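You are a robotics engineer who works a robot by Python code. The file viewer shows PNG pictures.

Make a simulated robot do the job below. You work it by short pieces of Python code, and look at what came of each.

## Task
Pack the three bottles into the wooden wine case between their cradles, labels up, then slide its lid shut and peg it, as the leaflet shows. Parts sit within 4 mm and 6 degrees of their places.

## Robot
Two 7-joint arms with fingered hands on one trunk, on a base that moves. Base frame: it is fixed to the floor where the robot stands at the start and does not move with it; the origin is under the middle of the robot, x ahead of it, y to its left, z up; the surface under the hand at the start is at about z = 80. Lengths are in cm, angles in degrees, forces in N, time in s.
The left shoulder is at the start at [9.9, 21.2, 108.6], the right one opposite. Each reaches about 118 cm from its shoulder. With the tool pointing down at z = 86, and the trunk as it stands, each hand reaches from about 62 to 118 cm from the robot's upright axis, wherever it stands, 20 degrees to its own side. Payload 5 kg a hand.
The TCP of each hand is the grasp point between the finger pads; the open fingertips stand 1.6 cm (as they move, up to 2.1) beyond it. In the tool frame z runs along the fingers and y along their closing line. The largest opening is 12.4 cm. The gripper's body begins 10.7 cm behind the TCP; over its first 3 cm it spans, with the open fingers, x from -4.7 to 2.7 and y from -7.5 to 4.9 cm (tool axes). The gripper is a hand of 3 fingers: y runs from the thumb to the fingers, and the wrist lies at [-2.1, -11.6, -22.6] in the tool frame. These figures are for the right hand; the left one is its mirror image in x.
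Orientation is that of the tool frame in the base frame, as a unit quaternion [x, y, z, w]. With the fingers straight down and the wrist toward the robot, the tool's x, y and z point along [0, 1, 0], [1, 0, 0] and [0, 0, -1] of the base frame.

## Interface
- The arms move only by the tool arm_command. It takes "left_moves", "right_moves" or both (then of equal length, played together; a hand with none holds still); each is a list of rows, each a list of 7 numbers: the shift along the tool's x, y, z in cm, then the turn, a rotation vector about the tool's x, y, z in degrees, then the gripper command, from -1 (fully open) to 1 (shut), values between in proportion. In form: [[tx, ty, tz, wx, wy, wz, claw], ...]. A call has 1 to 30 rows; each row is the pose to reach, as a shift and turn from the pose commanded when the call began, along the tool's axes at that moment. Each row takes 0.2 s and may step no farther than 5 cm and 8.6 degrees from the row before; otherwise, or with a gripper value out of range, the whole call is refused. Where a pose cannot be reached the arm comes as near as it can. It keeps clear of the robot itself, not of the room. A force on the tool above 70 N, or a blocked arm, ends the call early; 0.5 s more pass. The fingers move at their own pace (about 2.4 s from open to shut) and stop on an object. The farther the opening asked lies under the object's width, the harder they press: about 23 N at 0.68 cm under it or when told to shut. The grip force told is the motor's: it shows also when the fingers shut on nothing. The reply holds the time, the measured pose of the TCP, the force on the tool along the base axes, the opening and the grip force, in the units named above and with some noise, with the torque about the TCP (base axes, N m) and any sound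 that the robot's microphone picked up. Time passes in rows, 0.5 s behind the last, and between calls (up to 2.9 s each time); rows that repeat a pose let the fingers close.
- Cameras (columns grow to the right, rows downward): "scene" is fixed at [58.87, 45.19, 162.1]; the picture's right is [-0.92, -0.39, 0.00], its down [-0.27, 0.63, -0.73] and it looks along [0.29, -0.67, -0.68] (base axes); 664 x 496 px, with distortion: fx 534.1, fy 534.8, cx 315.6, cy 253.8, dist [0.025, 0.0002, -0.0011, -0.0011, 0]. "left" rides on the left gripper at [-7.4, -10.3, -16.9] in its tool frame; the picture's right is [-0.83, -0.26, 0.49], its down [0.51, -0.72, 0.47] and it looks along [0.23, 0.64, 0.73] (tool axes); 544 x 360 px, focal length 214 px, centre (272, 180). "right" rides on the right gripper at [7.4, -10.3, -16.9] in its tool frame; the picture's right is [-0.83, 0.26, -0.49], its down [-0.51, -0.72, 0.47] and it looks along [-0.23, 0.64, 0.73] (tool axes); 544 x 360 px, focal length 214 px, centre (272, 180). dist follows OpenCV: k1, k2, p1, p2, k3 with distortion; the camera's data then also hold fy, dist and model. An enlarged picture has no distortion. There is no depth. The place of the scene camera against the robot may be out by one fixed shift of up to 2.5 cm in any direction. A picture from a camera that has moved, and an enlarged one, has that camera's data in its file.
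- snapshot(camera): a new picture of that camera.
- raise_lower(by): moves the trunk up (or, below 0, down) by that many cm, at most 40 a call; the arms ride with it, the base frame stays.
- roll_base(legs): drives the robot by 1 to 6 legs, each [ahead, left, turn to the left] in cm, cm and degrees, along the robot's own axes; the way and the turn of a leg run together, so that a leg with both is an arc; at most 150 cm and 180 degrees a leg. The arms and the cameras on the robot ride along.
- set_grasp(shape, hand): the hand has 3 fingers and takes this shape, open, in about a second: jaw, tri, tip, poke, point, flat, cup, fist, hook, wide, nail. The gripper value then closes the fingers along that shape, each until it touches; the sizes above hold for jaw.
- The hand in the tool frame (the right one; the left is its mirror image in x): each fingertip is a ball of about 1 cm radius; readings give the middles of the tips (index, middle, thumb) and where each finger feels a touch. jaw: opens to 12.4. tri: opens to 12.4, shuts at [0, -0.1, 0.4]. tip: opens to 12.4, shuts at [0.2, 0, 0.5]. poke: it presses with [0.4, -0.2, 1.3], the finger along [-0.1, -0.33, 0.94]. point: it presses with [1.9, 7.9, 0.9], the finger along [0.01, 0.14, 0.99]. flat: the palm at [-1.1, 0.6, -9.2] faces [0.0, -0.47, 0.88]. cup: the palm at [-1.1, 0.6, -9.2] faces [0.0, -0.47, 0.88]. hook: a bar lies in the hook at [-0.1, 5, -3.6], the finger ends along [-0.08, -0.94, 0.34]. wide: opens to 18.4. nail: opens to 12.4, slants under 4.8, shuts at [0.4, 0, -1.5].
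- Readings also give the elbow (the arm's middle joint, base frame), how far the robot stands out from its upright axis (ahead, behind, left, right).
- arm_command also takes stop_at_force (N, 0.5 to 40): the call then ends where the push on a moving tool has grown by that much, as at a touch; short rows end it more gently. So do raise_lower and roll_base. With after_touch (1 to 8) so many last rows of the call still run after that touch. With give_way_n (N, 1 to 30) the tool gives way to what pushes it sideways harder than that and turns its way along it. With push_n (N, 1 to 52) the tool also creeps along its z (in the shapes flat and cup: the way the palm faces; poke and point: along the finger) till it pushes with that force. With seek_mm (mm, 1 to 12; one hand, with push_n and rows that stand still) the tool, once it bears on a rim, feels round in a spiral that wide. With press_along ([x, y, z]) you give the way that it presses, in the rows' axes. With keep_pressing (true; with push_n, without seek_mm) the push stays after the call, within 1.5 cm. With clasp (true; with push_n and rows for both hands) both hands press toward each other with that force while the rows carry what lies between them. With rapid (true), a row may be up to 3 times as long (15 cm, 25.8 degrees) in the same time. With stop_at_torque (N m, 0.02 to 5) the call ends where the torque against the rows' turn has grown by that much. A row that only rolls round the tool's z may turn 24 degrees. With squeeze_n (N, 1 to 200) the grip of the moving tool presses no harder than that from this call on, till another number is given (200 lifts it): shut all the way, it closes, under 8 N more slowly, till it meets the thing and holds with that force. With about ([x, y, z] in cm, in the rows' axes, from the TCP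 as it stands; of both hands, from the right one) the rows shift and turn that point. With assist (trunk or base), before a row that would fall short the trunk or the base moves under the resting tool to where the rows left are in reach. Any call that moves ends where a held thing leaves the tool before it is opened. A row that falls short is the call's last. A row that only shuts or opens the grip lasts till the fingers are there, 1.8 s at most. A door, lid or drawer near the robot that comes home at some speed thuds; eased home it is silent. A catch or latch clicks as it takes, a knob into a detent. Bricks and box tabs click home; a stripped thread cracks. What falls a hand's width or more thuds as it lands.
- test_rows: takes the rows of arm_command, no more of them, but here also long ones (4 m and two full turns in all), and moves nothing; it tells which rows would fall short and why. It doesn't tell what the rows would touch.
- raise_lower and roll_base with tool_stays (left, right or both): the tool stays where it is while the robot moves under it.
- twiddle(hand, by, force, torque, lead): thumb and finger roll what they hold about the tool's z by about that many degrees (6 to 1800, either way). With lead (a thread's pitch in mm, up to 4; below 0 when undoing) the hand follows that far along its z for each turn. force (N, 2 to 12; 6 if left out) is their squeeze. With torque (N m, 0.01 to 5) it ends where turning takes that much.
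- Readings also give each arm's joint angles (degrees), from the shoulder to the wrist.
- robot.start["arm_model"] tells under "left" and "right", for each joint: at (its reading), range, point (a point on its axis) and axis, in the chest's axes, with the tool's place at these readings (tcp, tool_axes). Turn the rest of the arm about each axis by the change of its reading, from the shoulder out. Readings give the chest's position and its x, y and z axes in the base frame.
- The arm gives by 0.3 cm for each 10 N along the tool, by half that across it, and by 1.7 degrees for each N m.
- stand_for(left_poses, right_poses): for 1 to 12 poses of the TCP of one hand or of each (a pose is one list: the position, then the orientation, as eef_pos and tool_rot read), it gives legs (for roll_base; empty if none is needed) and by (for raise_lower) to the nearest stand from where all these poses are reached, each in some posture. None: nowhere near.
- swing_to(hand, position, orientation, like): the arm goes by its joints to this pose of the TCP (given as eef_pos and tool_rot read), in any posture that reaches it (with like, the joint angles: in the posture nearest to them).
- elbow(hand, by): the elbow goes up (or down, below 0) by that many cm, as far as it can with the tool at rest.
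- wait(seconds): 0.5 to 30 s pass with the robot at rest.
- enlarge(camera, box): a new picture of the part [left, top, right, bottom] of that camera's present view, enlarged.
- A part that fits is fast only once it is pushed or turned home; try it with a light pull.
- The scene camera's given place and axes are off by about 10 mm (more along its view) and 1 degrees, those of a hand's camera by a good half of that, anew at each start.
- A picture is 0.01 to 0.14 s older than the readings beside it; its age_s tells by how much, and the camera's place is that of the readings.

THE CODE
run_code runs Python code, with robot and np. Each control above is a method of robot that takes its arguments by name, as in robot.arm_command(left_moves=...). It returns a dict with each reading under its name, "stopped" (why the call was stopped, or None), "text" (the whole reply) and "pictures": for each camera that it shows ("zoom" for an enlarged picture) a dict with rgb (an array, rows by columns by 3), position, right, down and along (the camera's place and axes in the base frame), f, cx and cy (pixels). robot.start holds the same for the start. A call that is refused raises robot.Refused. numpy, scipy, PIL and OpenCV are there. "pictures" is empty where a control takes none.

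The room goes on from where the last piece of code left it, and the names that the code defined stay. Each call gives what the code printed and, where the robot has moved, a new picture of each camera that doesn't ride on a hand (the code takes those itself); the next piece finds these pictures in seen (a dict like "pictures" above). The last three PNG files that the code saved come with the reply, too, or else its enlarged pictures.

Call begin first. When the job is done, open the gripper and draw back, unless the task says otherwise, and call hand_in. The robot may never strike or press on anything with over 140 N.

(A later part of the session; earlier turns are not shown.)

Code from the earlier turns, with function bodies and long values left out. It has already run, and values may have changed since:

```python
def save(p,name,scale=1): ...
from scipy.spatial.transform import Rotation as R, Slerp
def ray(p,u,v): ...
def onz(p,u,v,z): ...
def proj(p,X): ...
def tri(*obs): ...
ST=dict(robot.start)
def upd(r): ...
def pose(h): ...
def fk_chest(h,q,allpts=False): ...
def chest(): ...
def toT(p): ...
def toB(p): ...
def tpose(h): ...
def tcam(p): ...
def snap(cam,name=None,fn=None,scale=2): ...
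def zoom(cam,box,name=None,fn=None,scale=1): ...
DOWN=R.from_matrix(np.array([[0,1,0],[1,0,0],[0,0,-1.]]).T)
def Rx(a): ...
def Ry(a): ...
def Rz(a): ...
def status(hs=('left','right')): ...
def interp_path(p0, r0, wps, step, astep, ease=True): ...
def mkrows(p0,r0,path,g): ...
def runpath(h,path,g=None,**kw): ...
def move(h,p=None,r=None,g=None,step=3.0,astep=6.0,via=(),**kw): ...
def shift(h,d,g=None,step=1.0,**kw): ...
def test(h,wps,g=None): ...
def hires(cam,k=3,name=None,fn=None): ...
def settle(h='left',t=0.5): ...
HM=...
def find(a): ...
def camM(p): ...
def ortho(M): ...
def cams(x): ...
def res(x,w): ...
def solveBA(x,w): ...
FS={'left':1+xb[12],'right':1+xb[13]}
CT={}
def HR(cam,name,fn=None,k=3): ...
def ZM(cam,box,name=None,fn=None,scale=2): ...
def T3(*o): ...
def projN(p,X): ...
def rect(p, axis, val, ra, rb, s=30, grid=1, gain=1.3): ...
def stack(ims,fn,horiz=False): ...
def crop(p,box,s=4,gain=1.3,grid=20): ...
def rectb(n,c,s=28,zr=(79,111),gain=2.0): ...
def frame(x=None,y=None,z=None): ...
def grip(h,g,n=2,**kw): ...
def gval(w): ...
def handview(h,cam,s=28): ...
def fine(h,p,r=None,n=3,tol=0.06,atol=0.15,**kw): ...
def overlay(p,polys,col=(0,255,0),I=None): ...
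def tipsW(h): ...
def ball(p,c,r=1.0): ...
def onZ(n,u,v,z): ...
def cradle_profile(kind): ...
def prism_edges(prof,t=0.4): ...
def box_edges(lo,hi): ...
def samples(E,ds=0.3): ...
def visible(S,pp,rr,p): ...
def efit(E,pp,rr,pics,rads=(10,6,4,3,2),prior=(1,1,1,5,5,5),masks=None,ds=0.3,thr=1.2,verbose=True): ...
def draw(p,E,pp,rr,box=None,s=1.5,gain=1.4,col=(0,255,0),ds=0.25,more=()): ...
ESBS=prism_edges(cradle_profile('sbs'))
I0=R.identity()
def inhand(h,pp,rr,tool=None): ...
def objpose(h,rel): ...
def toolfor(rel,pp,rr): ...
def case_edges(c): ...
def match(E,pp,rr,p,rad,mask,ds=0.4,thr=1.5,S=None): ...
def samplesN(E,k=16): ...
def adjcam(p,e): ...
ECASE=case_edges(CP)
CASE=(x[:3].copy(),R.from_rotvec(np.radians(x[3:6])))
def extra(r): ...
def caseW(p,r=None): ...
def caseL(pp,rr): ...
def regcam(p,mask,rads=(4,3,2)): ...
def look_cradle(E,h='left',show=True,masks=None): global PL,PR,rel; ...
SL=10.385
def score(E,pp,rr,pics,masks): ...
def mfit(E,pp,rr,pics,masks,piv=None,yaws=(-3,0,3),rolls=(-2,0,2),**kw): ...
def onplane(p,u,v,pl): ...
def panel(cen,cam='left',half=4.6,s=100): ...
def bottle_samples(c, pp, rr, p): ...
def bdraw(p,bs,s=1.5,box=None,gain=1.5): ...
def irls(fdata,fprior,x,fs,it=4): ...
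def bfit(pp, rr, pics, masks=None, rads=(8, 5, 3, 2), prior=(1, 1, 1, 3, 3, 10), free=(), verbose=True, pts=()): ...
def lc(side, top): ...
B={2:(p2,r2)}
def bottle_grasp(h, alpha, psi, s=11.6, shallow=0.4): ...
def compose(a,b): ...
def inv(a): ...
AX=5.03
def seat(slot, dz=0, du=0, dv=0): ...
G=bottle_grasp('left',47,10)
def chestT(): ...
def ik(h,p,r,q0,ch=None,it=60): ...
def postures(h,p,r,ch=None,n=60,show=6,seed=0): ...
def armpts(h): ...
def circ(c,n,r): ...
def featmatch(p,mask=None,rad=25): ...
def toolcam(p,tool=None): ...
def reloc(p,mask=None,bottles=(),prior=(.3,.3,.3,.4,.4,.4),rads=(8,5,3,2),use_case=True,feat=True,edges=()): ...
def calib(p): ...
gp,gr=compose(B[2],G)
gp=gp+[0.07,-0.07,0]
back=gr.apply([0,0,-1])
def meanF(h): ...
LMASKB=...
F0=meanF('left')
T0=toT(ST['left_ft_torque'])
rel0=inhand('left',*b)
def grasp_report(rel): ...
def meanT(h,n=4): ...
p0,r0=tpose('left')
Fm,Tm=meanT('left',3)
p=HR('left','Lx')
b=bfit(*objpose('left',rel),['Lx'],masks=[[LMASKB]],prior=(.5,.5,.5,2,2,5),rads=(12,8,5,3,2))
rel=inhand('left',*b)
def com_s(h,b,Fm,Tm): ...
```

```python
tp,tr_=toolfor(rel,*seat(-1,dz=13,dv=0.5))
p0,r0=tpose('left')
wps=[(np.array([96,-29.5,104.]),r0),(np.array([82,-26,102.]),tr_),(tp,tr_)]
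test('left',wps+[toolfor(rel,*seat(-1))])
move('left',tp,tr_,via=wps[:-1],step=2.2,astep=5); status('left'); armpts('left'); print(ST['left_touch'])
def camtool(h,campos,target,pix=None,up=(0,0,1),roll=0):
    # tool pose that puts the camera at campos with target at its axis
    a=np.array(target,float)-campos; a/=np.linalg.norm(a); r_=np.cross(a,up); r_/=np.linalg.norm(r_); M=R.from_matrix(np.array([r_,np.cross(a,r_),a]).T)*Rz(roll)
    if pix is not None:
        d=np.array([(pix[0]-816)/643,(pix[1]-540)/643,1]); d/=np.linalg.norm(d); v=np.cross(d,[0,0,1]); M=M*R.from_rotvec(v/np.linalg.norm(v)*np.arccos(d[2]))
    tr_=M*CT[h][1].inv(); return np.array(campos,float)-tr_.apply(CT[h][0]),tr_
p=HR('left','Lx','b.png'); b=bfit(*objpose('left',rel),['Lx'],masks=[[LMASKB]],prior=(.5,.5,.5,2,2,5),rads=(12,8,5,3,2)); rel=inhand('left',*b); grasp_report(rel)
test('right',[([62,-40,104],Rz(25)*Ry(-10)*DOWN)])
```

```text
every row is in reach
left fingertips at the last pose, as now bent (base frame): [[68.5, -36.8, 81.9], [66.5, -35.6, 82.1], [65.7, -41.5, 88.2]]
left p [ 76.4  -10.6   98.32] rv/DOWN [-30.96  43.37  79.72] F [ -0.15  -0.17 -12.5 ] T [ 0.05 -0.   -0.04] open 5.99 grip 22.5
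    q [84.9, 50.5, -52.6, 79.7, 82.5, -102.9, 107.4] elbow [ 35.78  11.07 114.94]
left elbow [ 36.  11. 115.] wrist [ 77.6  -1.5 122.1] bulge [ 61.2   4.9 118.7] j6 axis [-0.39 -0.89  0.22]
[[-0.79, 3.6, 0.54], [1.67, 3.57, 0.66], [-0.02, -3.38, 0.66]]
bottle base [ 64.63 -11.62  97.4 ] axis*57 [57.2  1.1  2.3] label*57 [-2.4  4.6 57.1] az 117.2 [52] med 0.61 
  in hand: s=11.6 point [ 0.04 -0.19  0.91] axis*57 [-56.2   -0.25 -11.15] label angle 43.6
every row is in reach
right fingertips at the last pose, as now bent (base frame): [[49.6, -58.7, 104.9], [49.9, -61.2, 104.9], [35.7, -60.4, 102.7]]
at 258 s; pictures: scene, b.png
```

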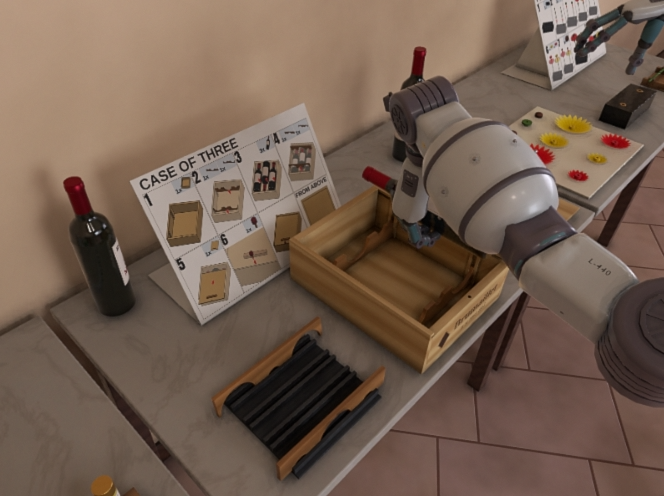

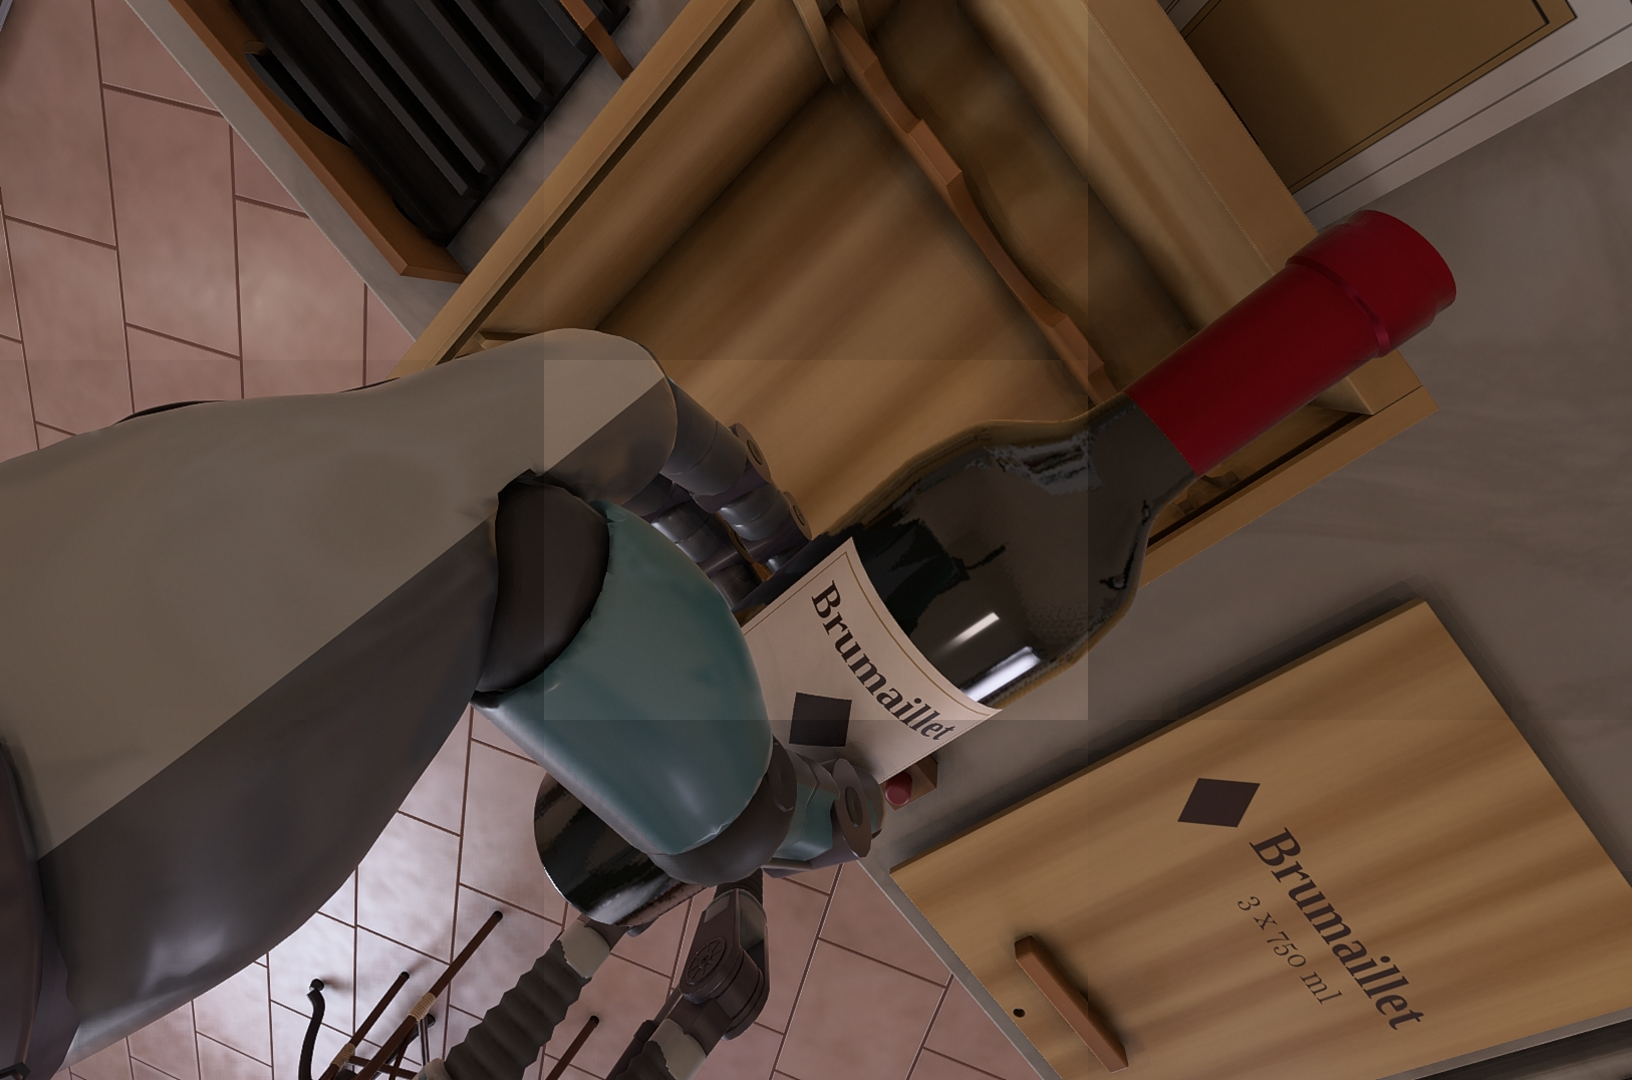

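```python
move('right',[64,-38,103],Rz(25)*Ry(-10)*DOWN,step=3); settle(); status()
PL=reloc(HR('left','Lx'),[LMASKB],rads=(5,3,2)); PR=reloc(HR('right','Rx','b.png'),rads=(5,3,2))
b=bfit(*objpose('left',rel),[PL],masks=[[LMASKB]],prior=(.5,.5,.5,2,2,5),rads=(5,3,2),pts=[(PL,852,536,lc(-1,1)),(PL,1002,710,lc(1,1)),(PL,1162,434.5,[0,0,23.89]),(PL,1335,308,[0,0,28.2])])
b=bfit(*b,[PL,PR],masks=[[LMASKB],[HM['right']]],prior=(.5,.5,.5,2,2,5),rads=(5,3,2))
rel=inhand('left',*b,PL['tool_true']); grasp_report(rel)
stack([bdraw(PL,[b],1.1),bdraw(PR,[b],1.5)],'a.png',True)
```

```text
left p [ 76.43 -10.57  98.29] rv/DOWN [-30.96  43.37  79.72] F [  0.17   0.39 -12.5 ] T [ 0.08 -0.04 -0.02] open 5.89 grip 23.5
    q [85.2, 50.5, -53.1, 79.6, 82.6, -102.8, 107.4] elbow [ 35.72  11.16 115.17]
right p [ 63.73 -38.14 103.09] rv/DOWN [ 2.22 -9.48 25.04] F [ 0.48 -1.21  0.7 ] T [-0.03 -0.02 -0.02] open 12.28 grip 0.0
    q [-59.0, 146.7, 74.6, 124.8, 41.3, -63.6, 82.8] elbow [ 47.66 -89.77 132.99]
left reloc n 23 [250] med 0.69 true tool - reading [-0.32 -0.08  0.1 ] [ 0.39 -0.25  0.71]
right reloc n 168 [786] med 0.18 true tool - reading [ 0.05 -0.05  0.03] [ 0.04 -0.04  0.08]
bottle base [ 64.38 -12.24  96.91] axis*57 [57.   4.1  4. ] label*57 [-4.4  4.5 57. ] az 133.8 [69] med 0.36 
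bottle base [ 64.38 -12.22  96.9 ] axis*57 [57.   4.   4.1] label*57 [-4.3  4.  57. ] az 137.5 [70, 96] med 0.47 
  in hand: s=11.6 point [ 0.03 -0.03  1.03] axis*57 [-55.64   0.06 -13.71] label angle 43.7
at 263 s; pictures: scene, b.png, a.png
```

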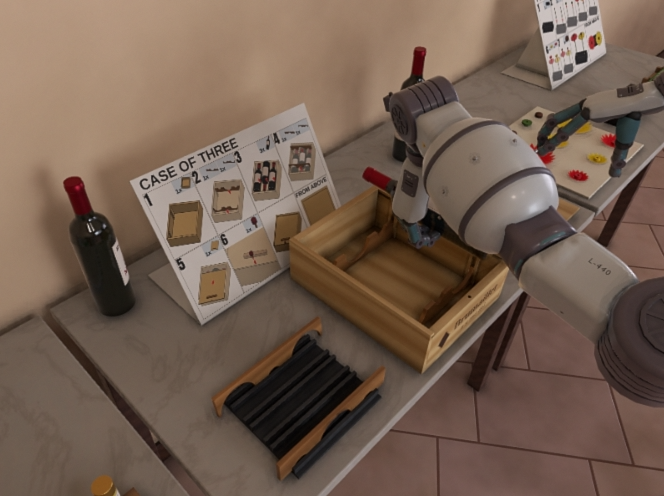

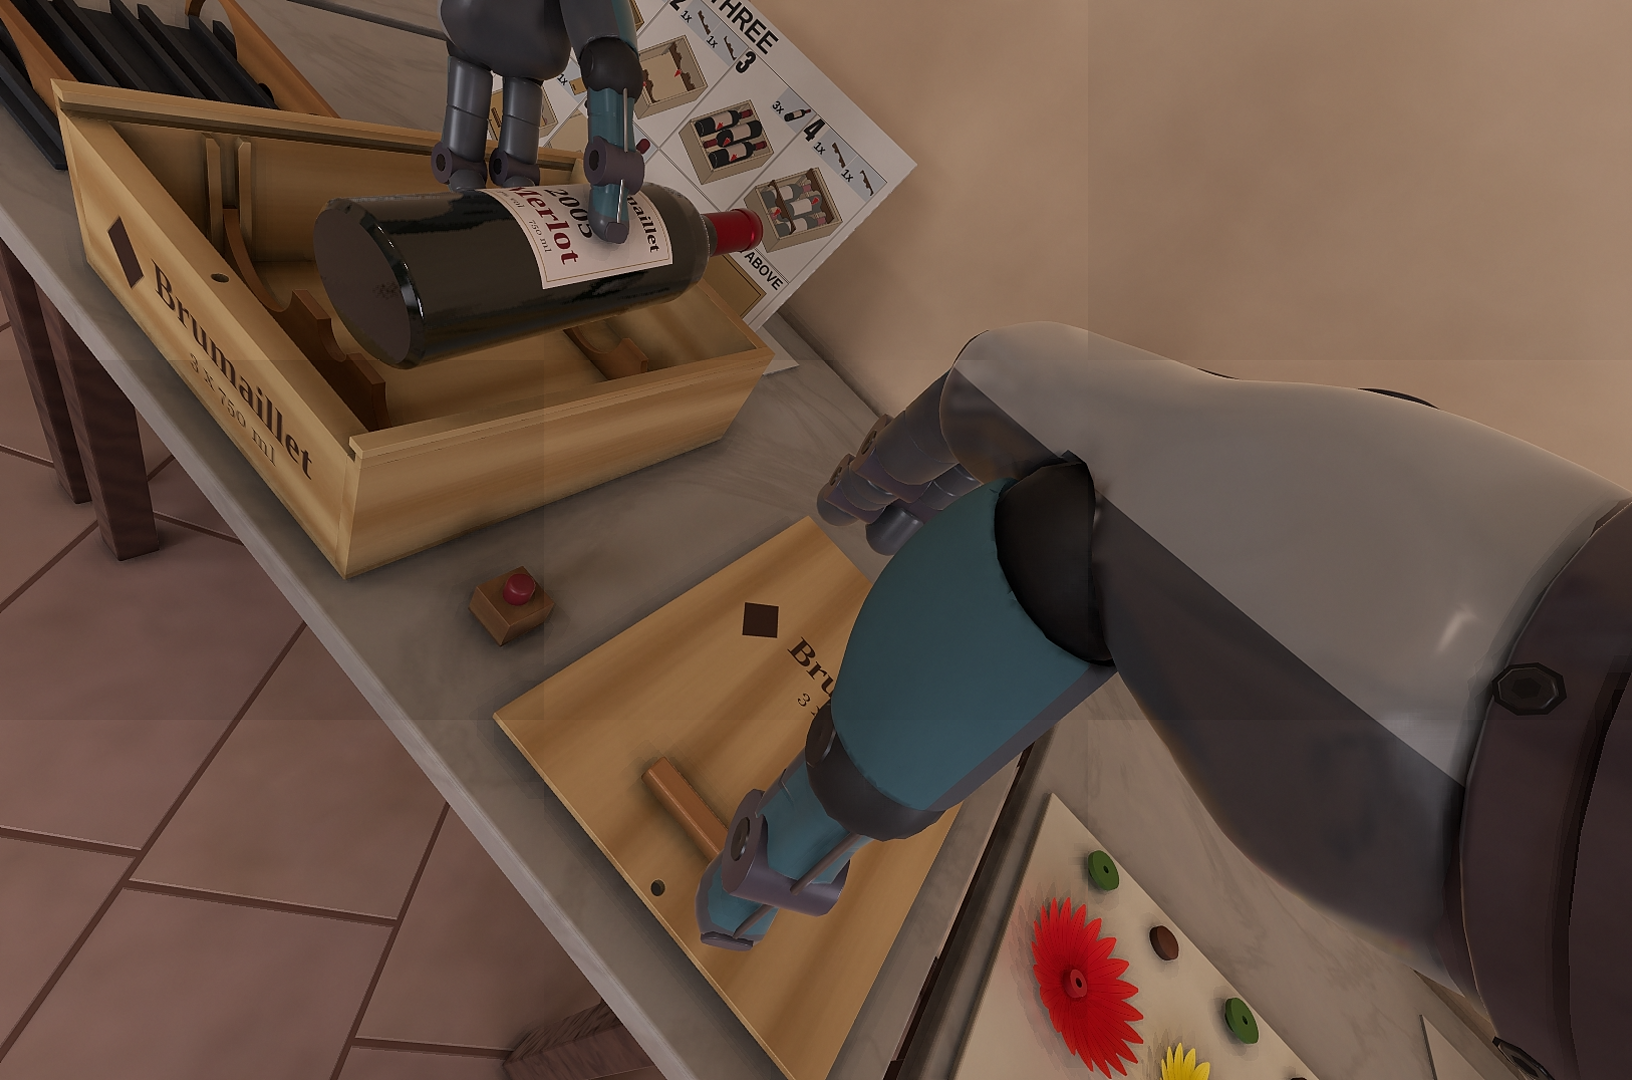

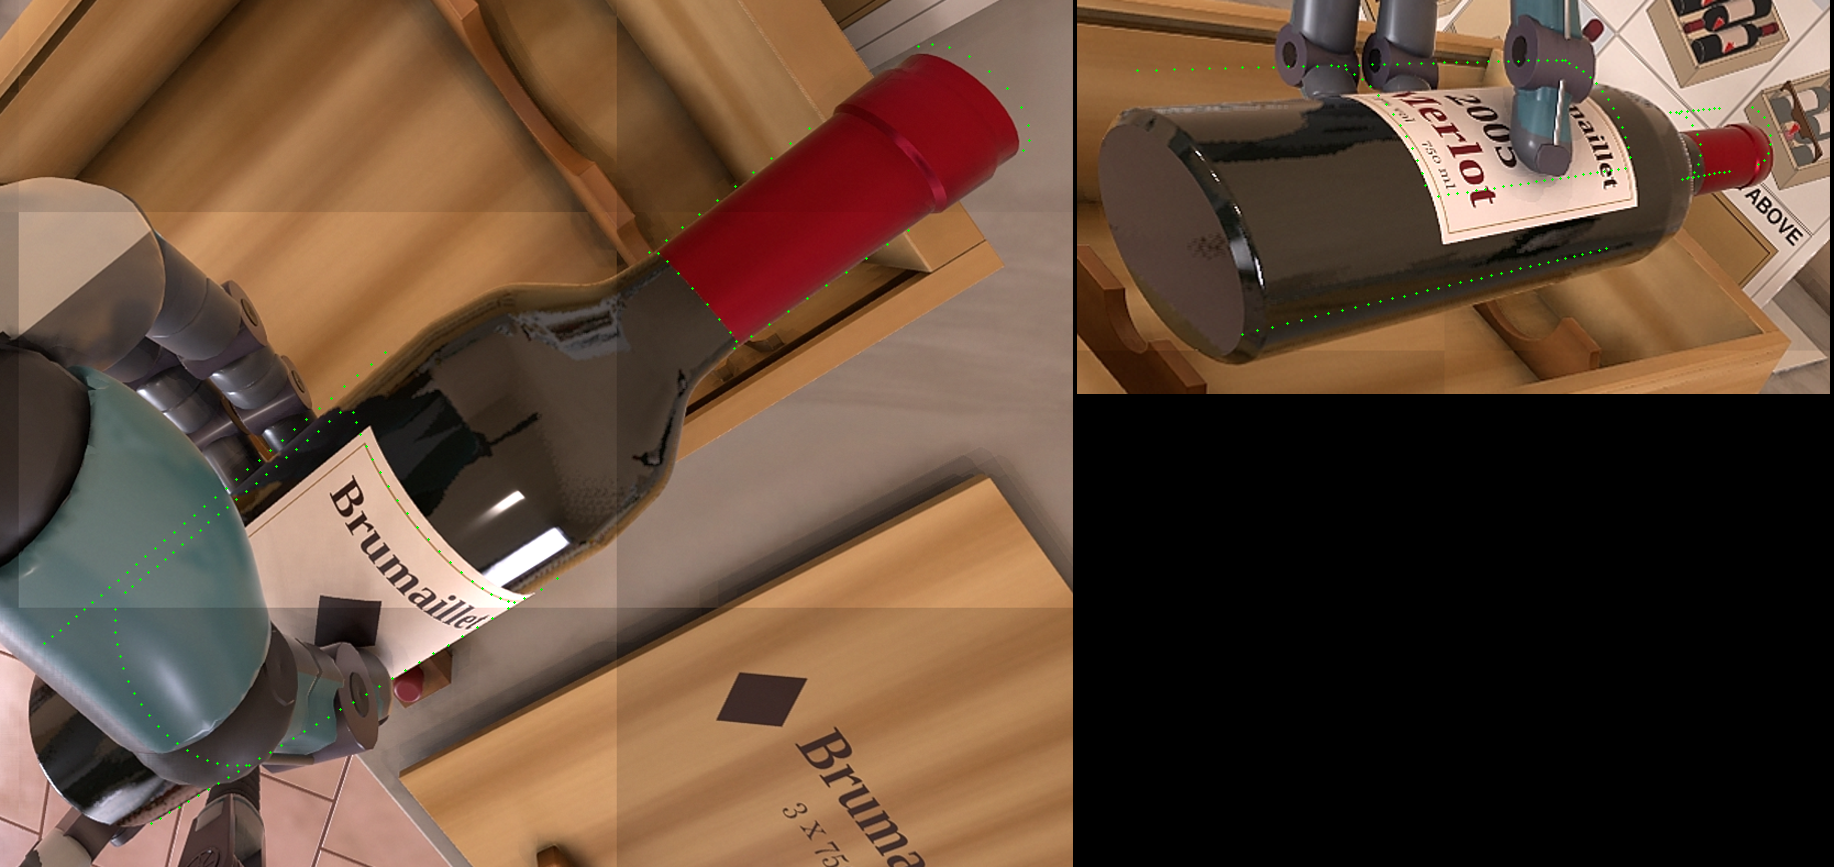

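```python
PLt=toolcam(PL)
b=bfit(*b,[PLt,PR],masks=[[LMASKB],[HM['right']]],prior=(1.5,1.5,1,4,4,15),rads=(5,3,2),pts=[(PLt,863,555,lc(-1,1)),(PLt,1161.5,438,[0,0,23.89]),(PR,543,289,lc(1,0)),(PR,672,265,lc(1,1)),(PR,363,284,[0,0,0])])
rel=inhand('left',*b); grasp_report(rel); print(ST['left_touch'],ST['left_fingertips'])
stack([bdraw(PLt,[b],1.1),bdraw(PR,[b],1.5)],'a.png',True)
```

```text
bottle base [ 64.8  -12.46  96.13] axis*57 [57.   3.9  4.2] label*57 [-3.7 -7.2 56.7] az 243.1 [93, 149] med 0.51 
  in hand: s=11.6 point [-0.18  0.24  1.7 ] axis*57 [-55.47   0.17 -14.37] label angle 55.4
[[-0.74, 3.55, 0.61], [1.46, 3.59, 0.8], [-0.08, -3.0, 0.43]] [[-0.74, 4.25, 0.42], [1.51, 4.24, 0.43], [-0.08, -3.71, 0.39]]
at 263 s; pictures: a.png
```

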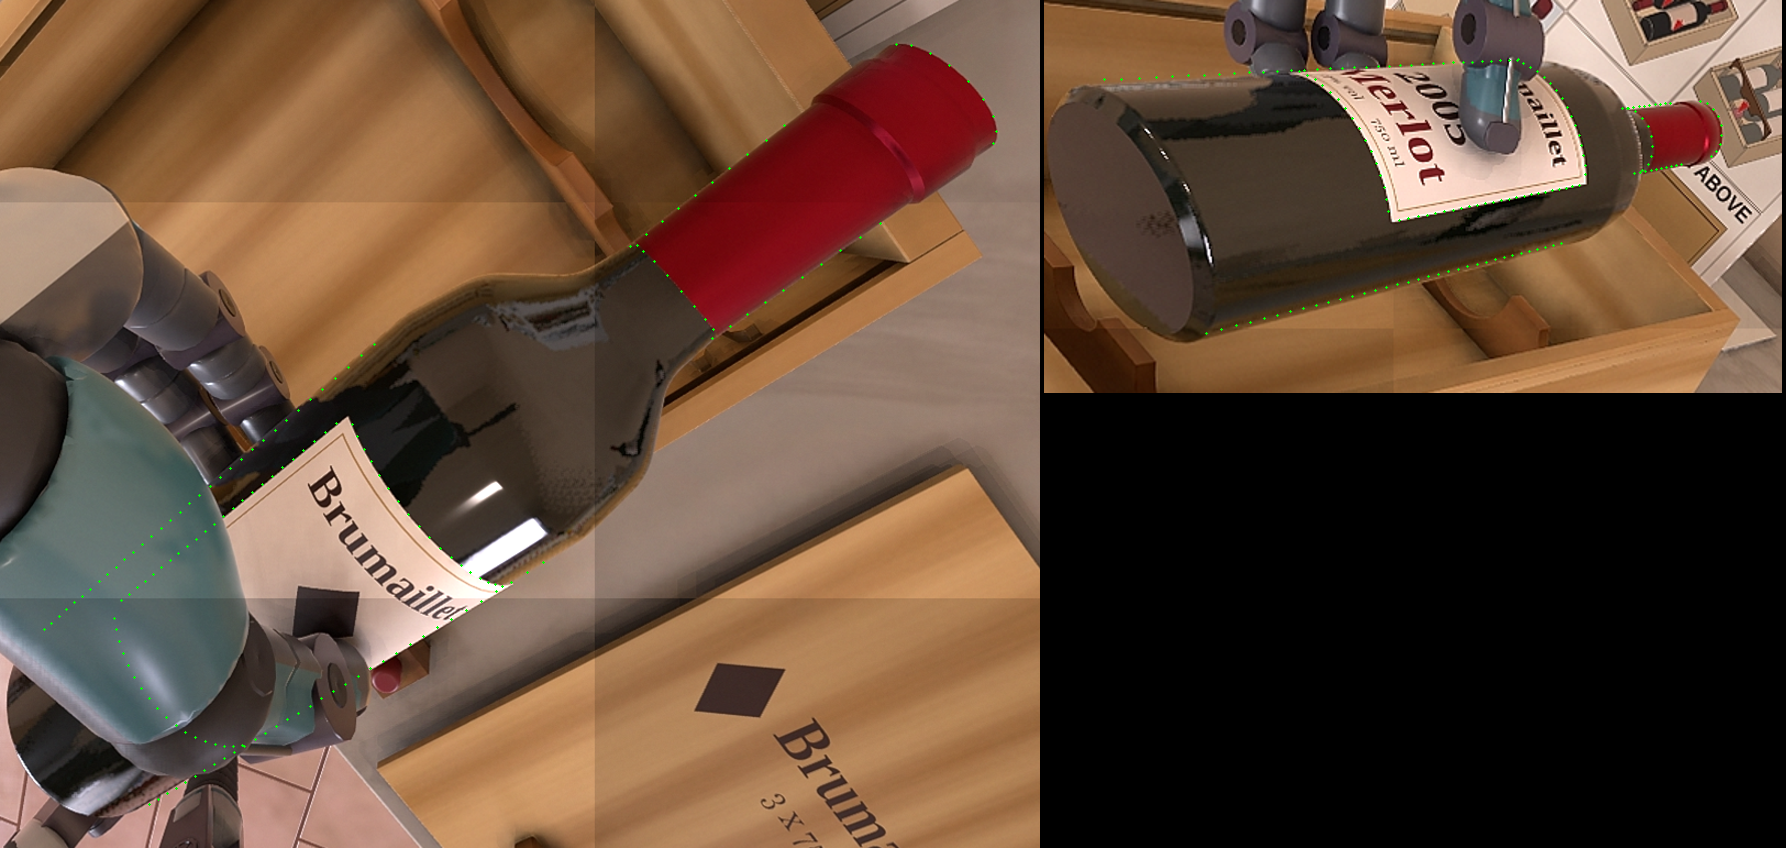

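```python
p0,r0=tpose('left'); cen=b[0]+b[1].apply([0,0,11.6]); path=[]
for dz,dv,t in((11,.55,.45),(9,.6,.9),(6.5,.6,1),(4.3,.6,1),(2.9,.5,1),(2.0,.35,1),(1.3,.25,1),(.8,.2,1),(.45,.2,1),(.2,.2,1)):
    sp,sr=seat(-1,dz=dz,dv=dv); c1=sp+sr.apply([0,0,11.6]); rr=R.from_rotvec((sr*b[1].inv()).as_rotvec()*t)*b[1]
    path.append(toolfor(rel,c1-rr.apply([0,0,11.6]),rr))
q=np.array(ST['left_joint angles']); ok=True
for pp,rr in path:
    q,e,_=ik('left',pp,rr,q); ok&=e<0.1
print(q,ok)
if ok:
    r=runpath('left',path); status('left'); print(ST['left_touch'])
    PL=HR('left','Lx','a.png'); PR=HR('right','Rx'); crop(PR,(0,0,900,620),1.6,grid=0).save('b.png')
```

```text
[ 79.24  45.79 -54.24  66.22  84.65 -96.83  93.5 ] True
left p [ 76.79 -10.37  86.31] rv/DOWN [-32.52  52.17  74.94] F [  1.09  -0.86 -12.3 ] T [ 0.09 -0.08 -0.05] open 5.89 grip 23.2
    q [79.0, 45.7, -53.4, 66.5, 84.2, -97.0, 93.5] elbow [ 36.48   8.3  110.25]
[[-0.93, 3.73, 0.64], [1.57, 3.69, 0.79], [-0.17, -3.02, 0.46]]
at 266 s; pictures: scene, a.png, b.png
```

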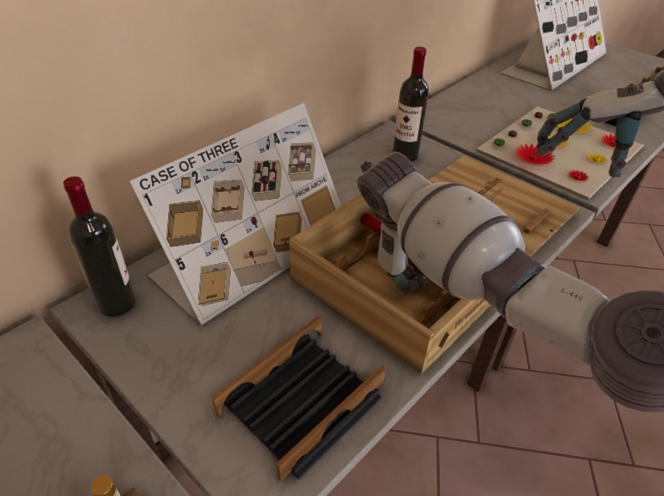

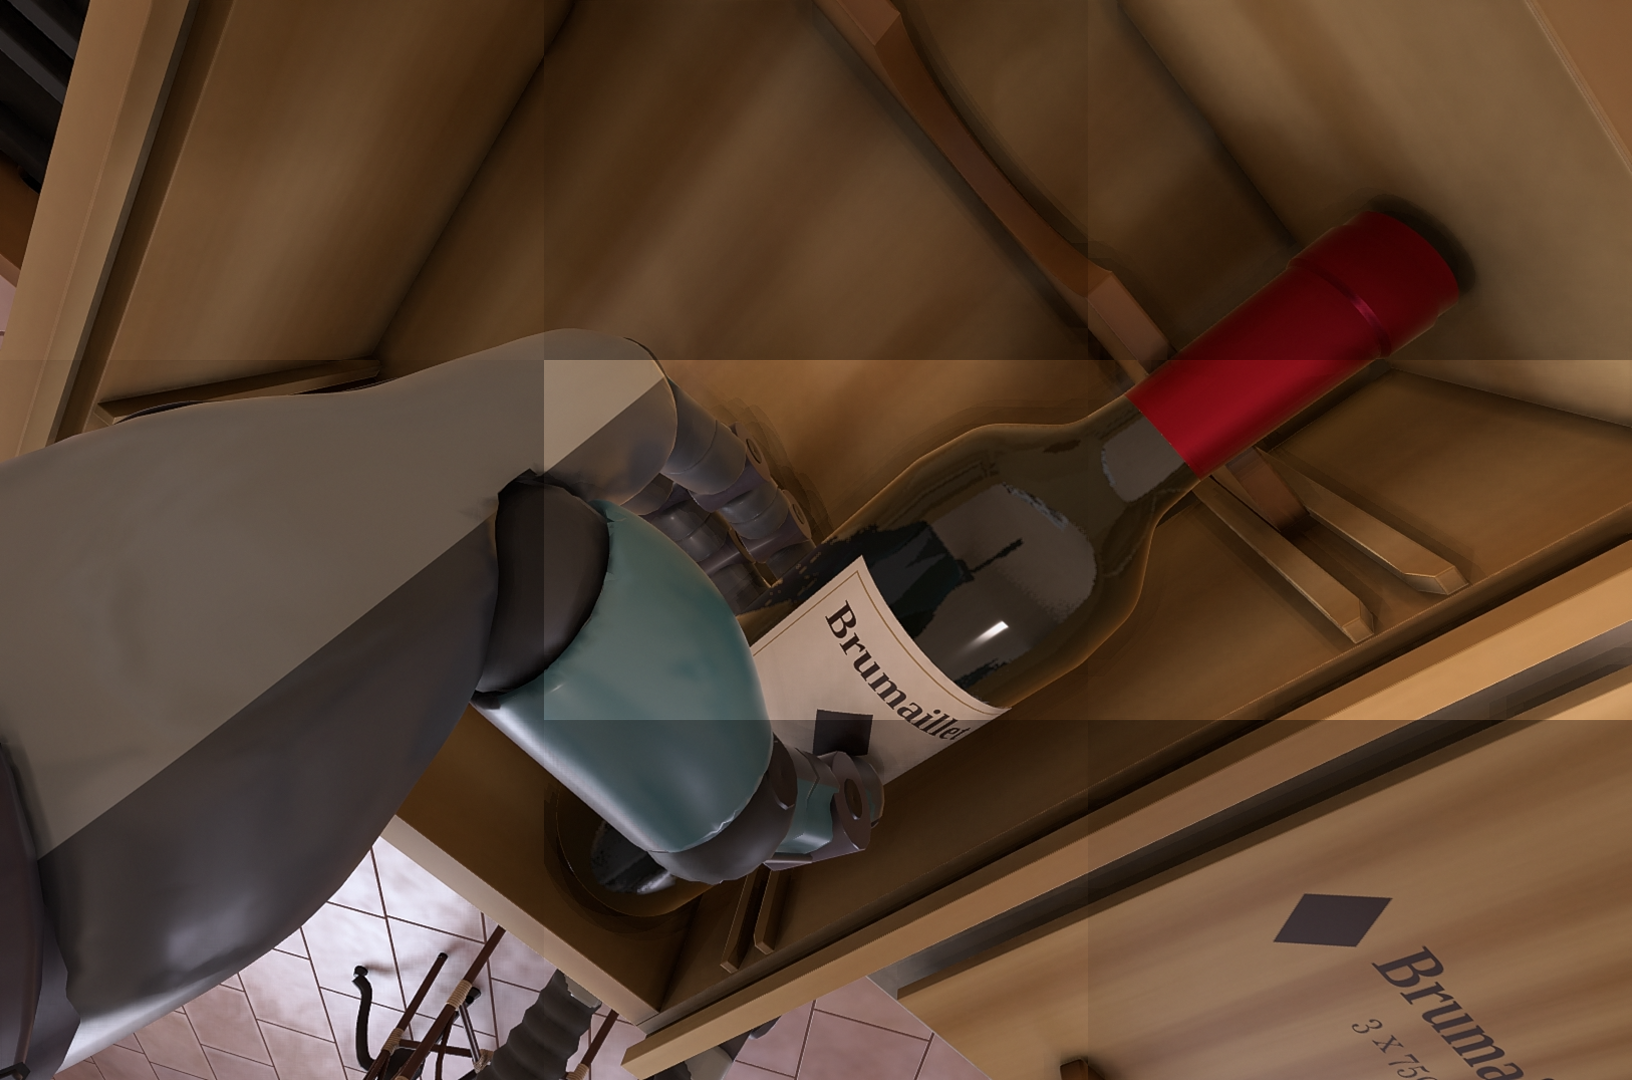

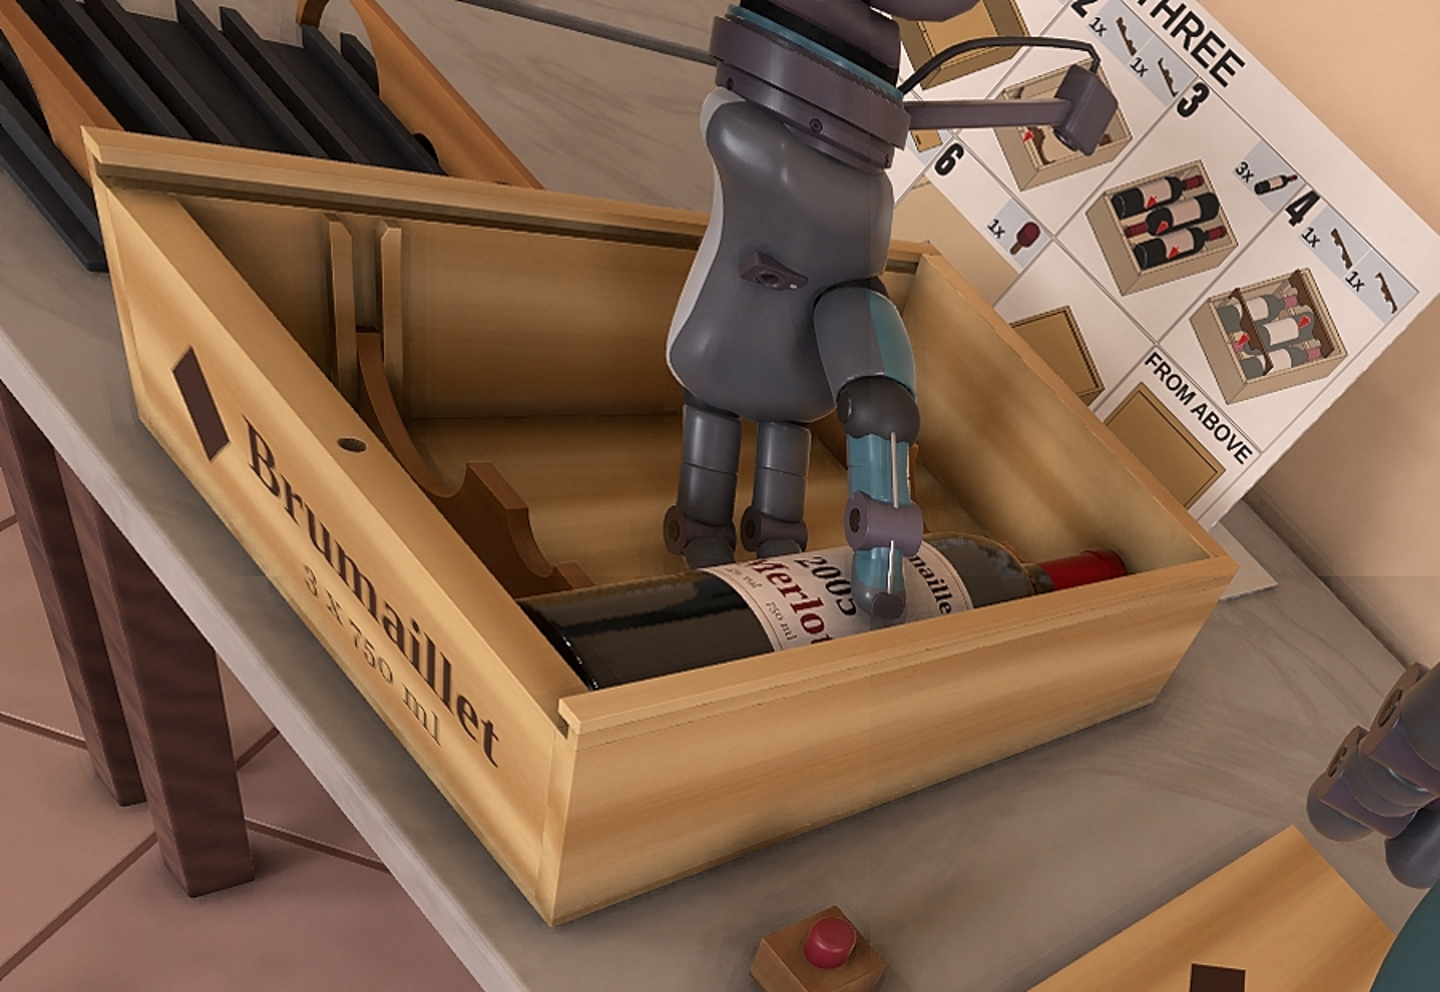

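```python
def seat_report(b,slot):
    sp,sr=seat(slot); l,lr=caseL(*b); ax=lr.apply([0,0,1]); lb=lr.apply([1,0,0]); s=1 if slot else -1
    c=l+ax*14.85; n=l+ax*25.2; k=l+ax*4.47
    print('  slot',slot,'du %.2f'%c[0],'| body dv %.2f dz %.2f'%(k[1]-8*slot,k[2]-AX),'| neck dv %.2f dz %.2f'%(n[1]-8*slot,n[2]-AX),'| roll (label toward +V) %.1f'%np.degrees(np.arctan2(lb[1],lb[2])))
PLr=reloc(PL,[LMASKB],rads=(6,4,3,2),edges=[(ESBS,caseW([SL,0,5.05],I0))],feat=False); PRr=reloc(PR,rads=(5,3,2))
b=bfit(*objpose('left',rel),[PLr],masks=[[LMASKB]],prior=(.5,.5,.5,2,2,5),rads=(6,4,3,2)); seat_report(b,-1)
WALLMASK=lambda p,s:[projN(p,caseW(np.array([[-17,s*12.35,10.98],[17,s*12.35,10.98],[17,s*13.3,0],[-17,s*13.3,0]]))),projN(p,caseW(np.array([[-15.5,-13,9.75],[-15.5,13,9.75],[-17,13,0],[-17,-13,0]])))]
b=bfit(*b,[PLr,PRr],masks=[[LMASKB],[HM['right']]+WALLMASK(PRr,-1)],prior=(.5,.5,.5,2,2,5),rads=(6,4,3,2)); seat_report(b,-1)
stack([bdraw(PLr,[b],1.0),bdraw(PRr,[b],1.6)],'a.png',True); draw(PLr,ECASE,*CASE,box=(0,0,1632,1080),s=1,more=[(ESBS,*caseW([SL,0,5.05],I0))]).save('b.png')
```

```text
left reloc n 0 [416, 86] med 0.38 true tool - reading [0.14 0.13 0.06] [-0.2   0.1  -0.14]
right reloc n 196 [771] med 0.18 true tool - reading [ 0.04 -0.06  0.03] [ 0.05 -0.06  0.09]
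bottle base [ 65.1  -11.54  85.14] axis*57 [57.3  0.4  0.7] label*57 [-0.7 -0.2 57.3] az 195.1 [95] med 0.21 
  slot -1 du 0.18 | body dv 0.26 dz 0.25 | neck dv 0.33 dz 0.54 | roll (label toward +V) -0.2
bottle base [ 65.1  -11.62  84.93] axis*57 [57.3  0.5  1.2] label*57 [-1.2  0.  57.3] az 179.2 [95, 78] med 0.42 
  slot -1 du 0.18 | body dv 0.19 dz 0.08 | neck dv 0.33 dz 0.53 | roll (label toward +V) -0.0
at 266 s; pictures: a.png, b.png
```

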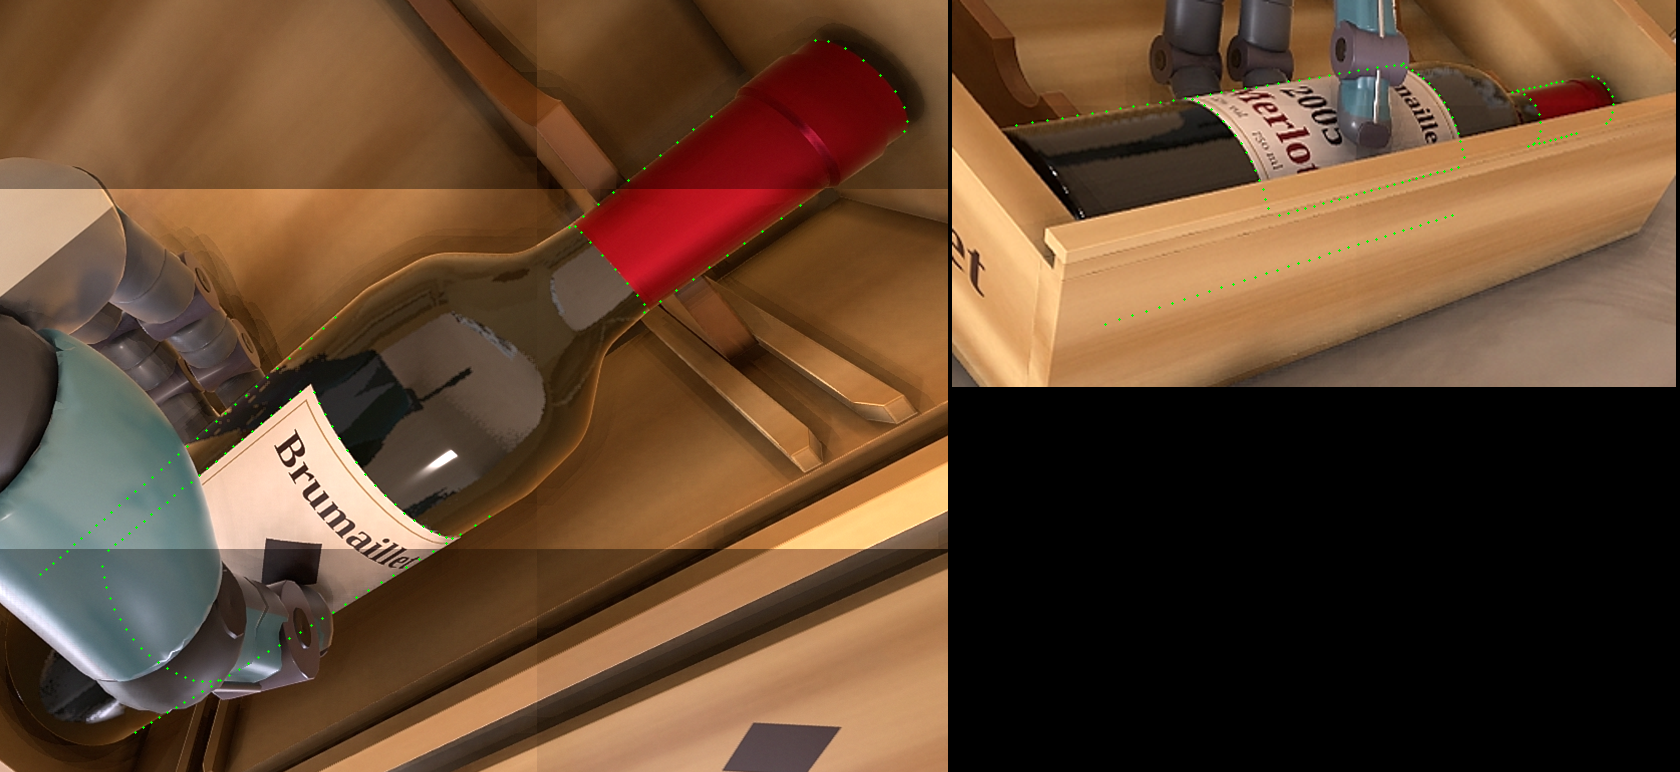

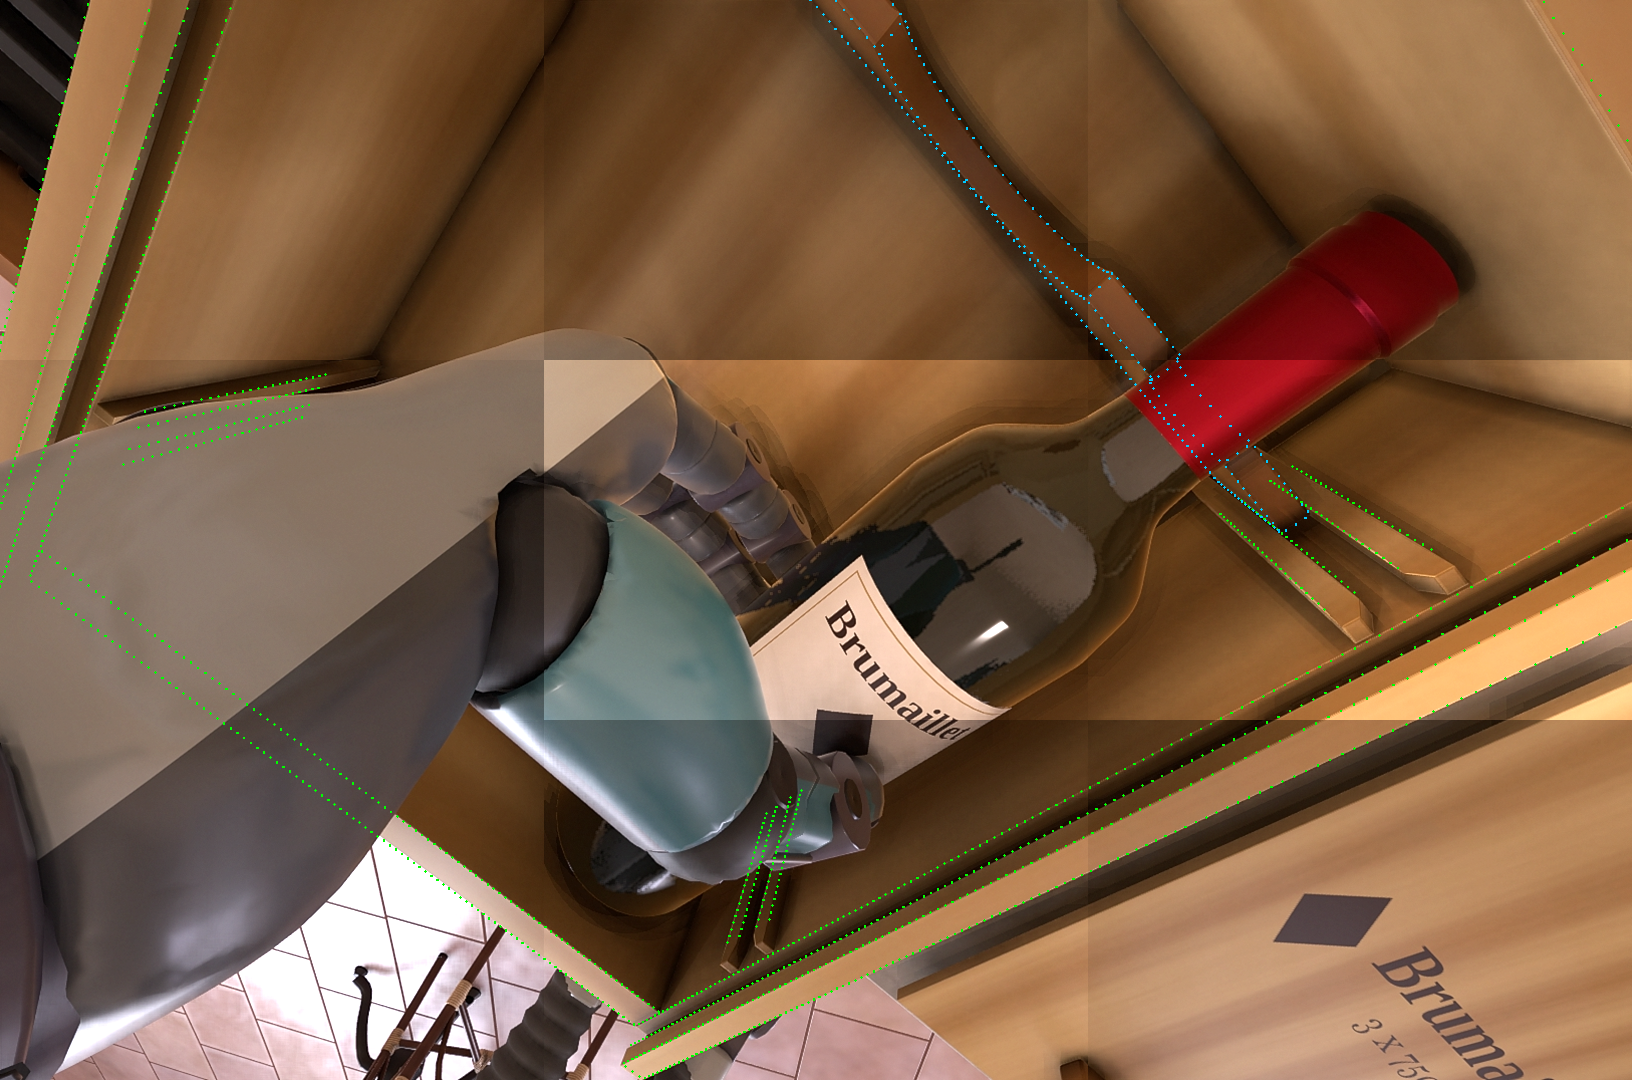

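```python
rel=inhand('left',*b); tp,tr_=toolfor(rel,*seat(-1,dz=0.1,dv=0.03))
runpath('left',interp_path(*tpose('left'),[(tp,tr_)],0.15,1)+[(tp,tr_)]); print(meanF('left'))
def setdown(h,thr=-2.0,n=8,dz=0.12):
    for i in range(n):
        F_=meanF(h); print('  F',F_,'z %.2f'%tpose(h)[0][2],'T',toT(ST[h+'_ft_torque']))
        if F_[2]>thr: return True
        p0,r0=tpose(h); d=np.array([np.clip(F_[0]*0.01,-.05,.05),np.clip(F_[1]*0.01,-.05,.05),-dz])
        runpath(h,[(p0+d,r0)]*2)
    return False
setdown('left'); print(ST['left_touch'])
PL=HR('left','Lx'); PLr=reloc(PL,[LMASKB],rads=(6,4,3,2),edges=[(ESBS,caseW([SL,0,5.05],I0))],feat=False)
b=bfit(*seat(-1),[PLr],masks=[[LMASKB]],prior=(.5,.5,.5,2,2,5),rads=(8,6,4,3,2)); seat_report(b,-1); bdraw(PLr,[b],1.0).save('a.png')
```

```text
[ -0.08  -0.23 -10.42]
  F [ 0.2  -0.61 -9.98] z 86.27 T [ 0.16 -0.1  -0.06]
  F [-0.64 -0.34 -7.52] z 86.25 T [ 0.11 -0.09 -0.06]
  F [-0.28 -0.12 -4.15] z 86.14 T [ 0.04 -0.04 -0.01]
  F [ 0.31 -0.26 -2.08] z 86.07 T [ 0.05 -0.13 -0.06]
  F [ 0.13  0.16 -0.79] z 86.04 T [ 0.02 -0.07 -0.05]
[[-0.73, 3.49, 0.59], [1.45, 3.41, 0.78], [-0.1, -3.13, 0.45]]
left reloc n 0 [312, 47] med 0.59 true tool - reading [ 0.07  0.12 -0.03] [-0.02  0.01 -0.16]
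bottle base [ 64.72 -11.61  85.45] axis*57 [57.3 -0.1 -1.2] label*57 [ 1.2 -2.1 57.3] az 299.8 [96] med 0.44 
  slot -1 du -0.20 | body dv 0.16 dz 0.42 | neck dv 0.09 dz 0.01 | roll (label toward +V) -2.1
at 281 s; pictures: scene, a.png
```

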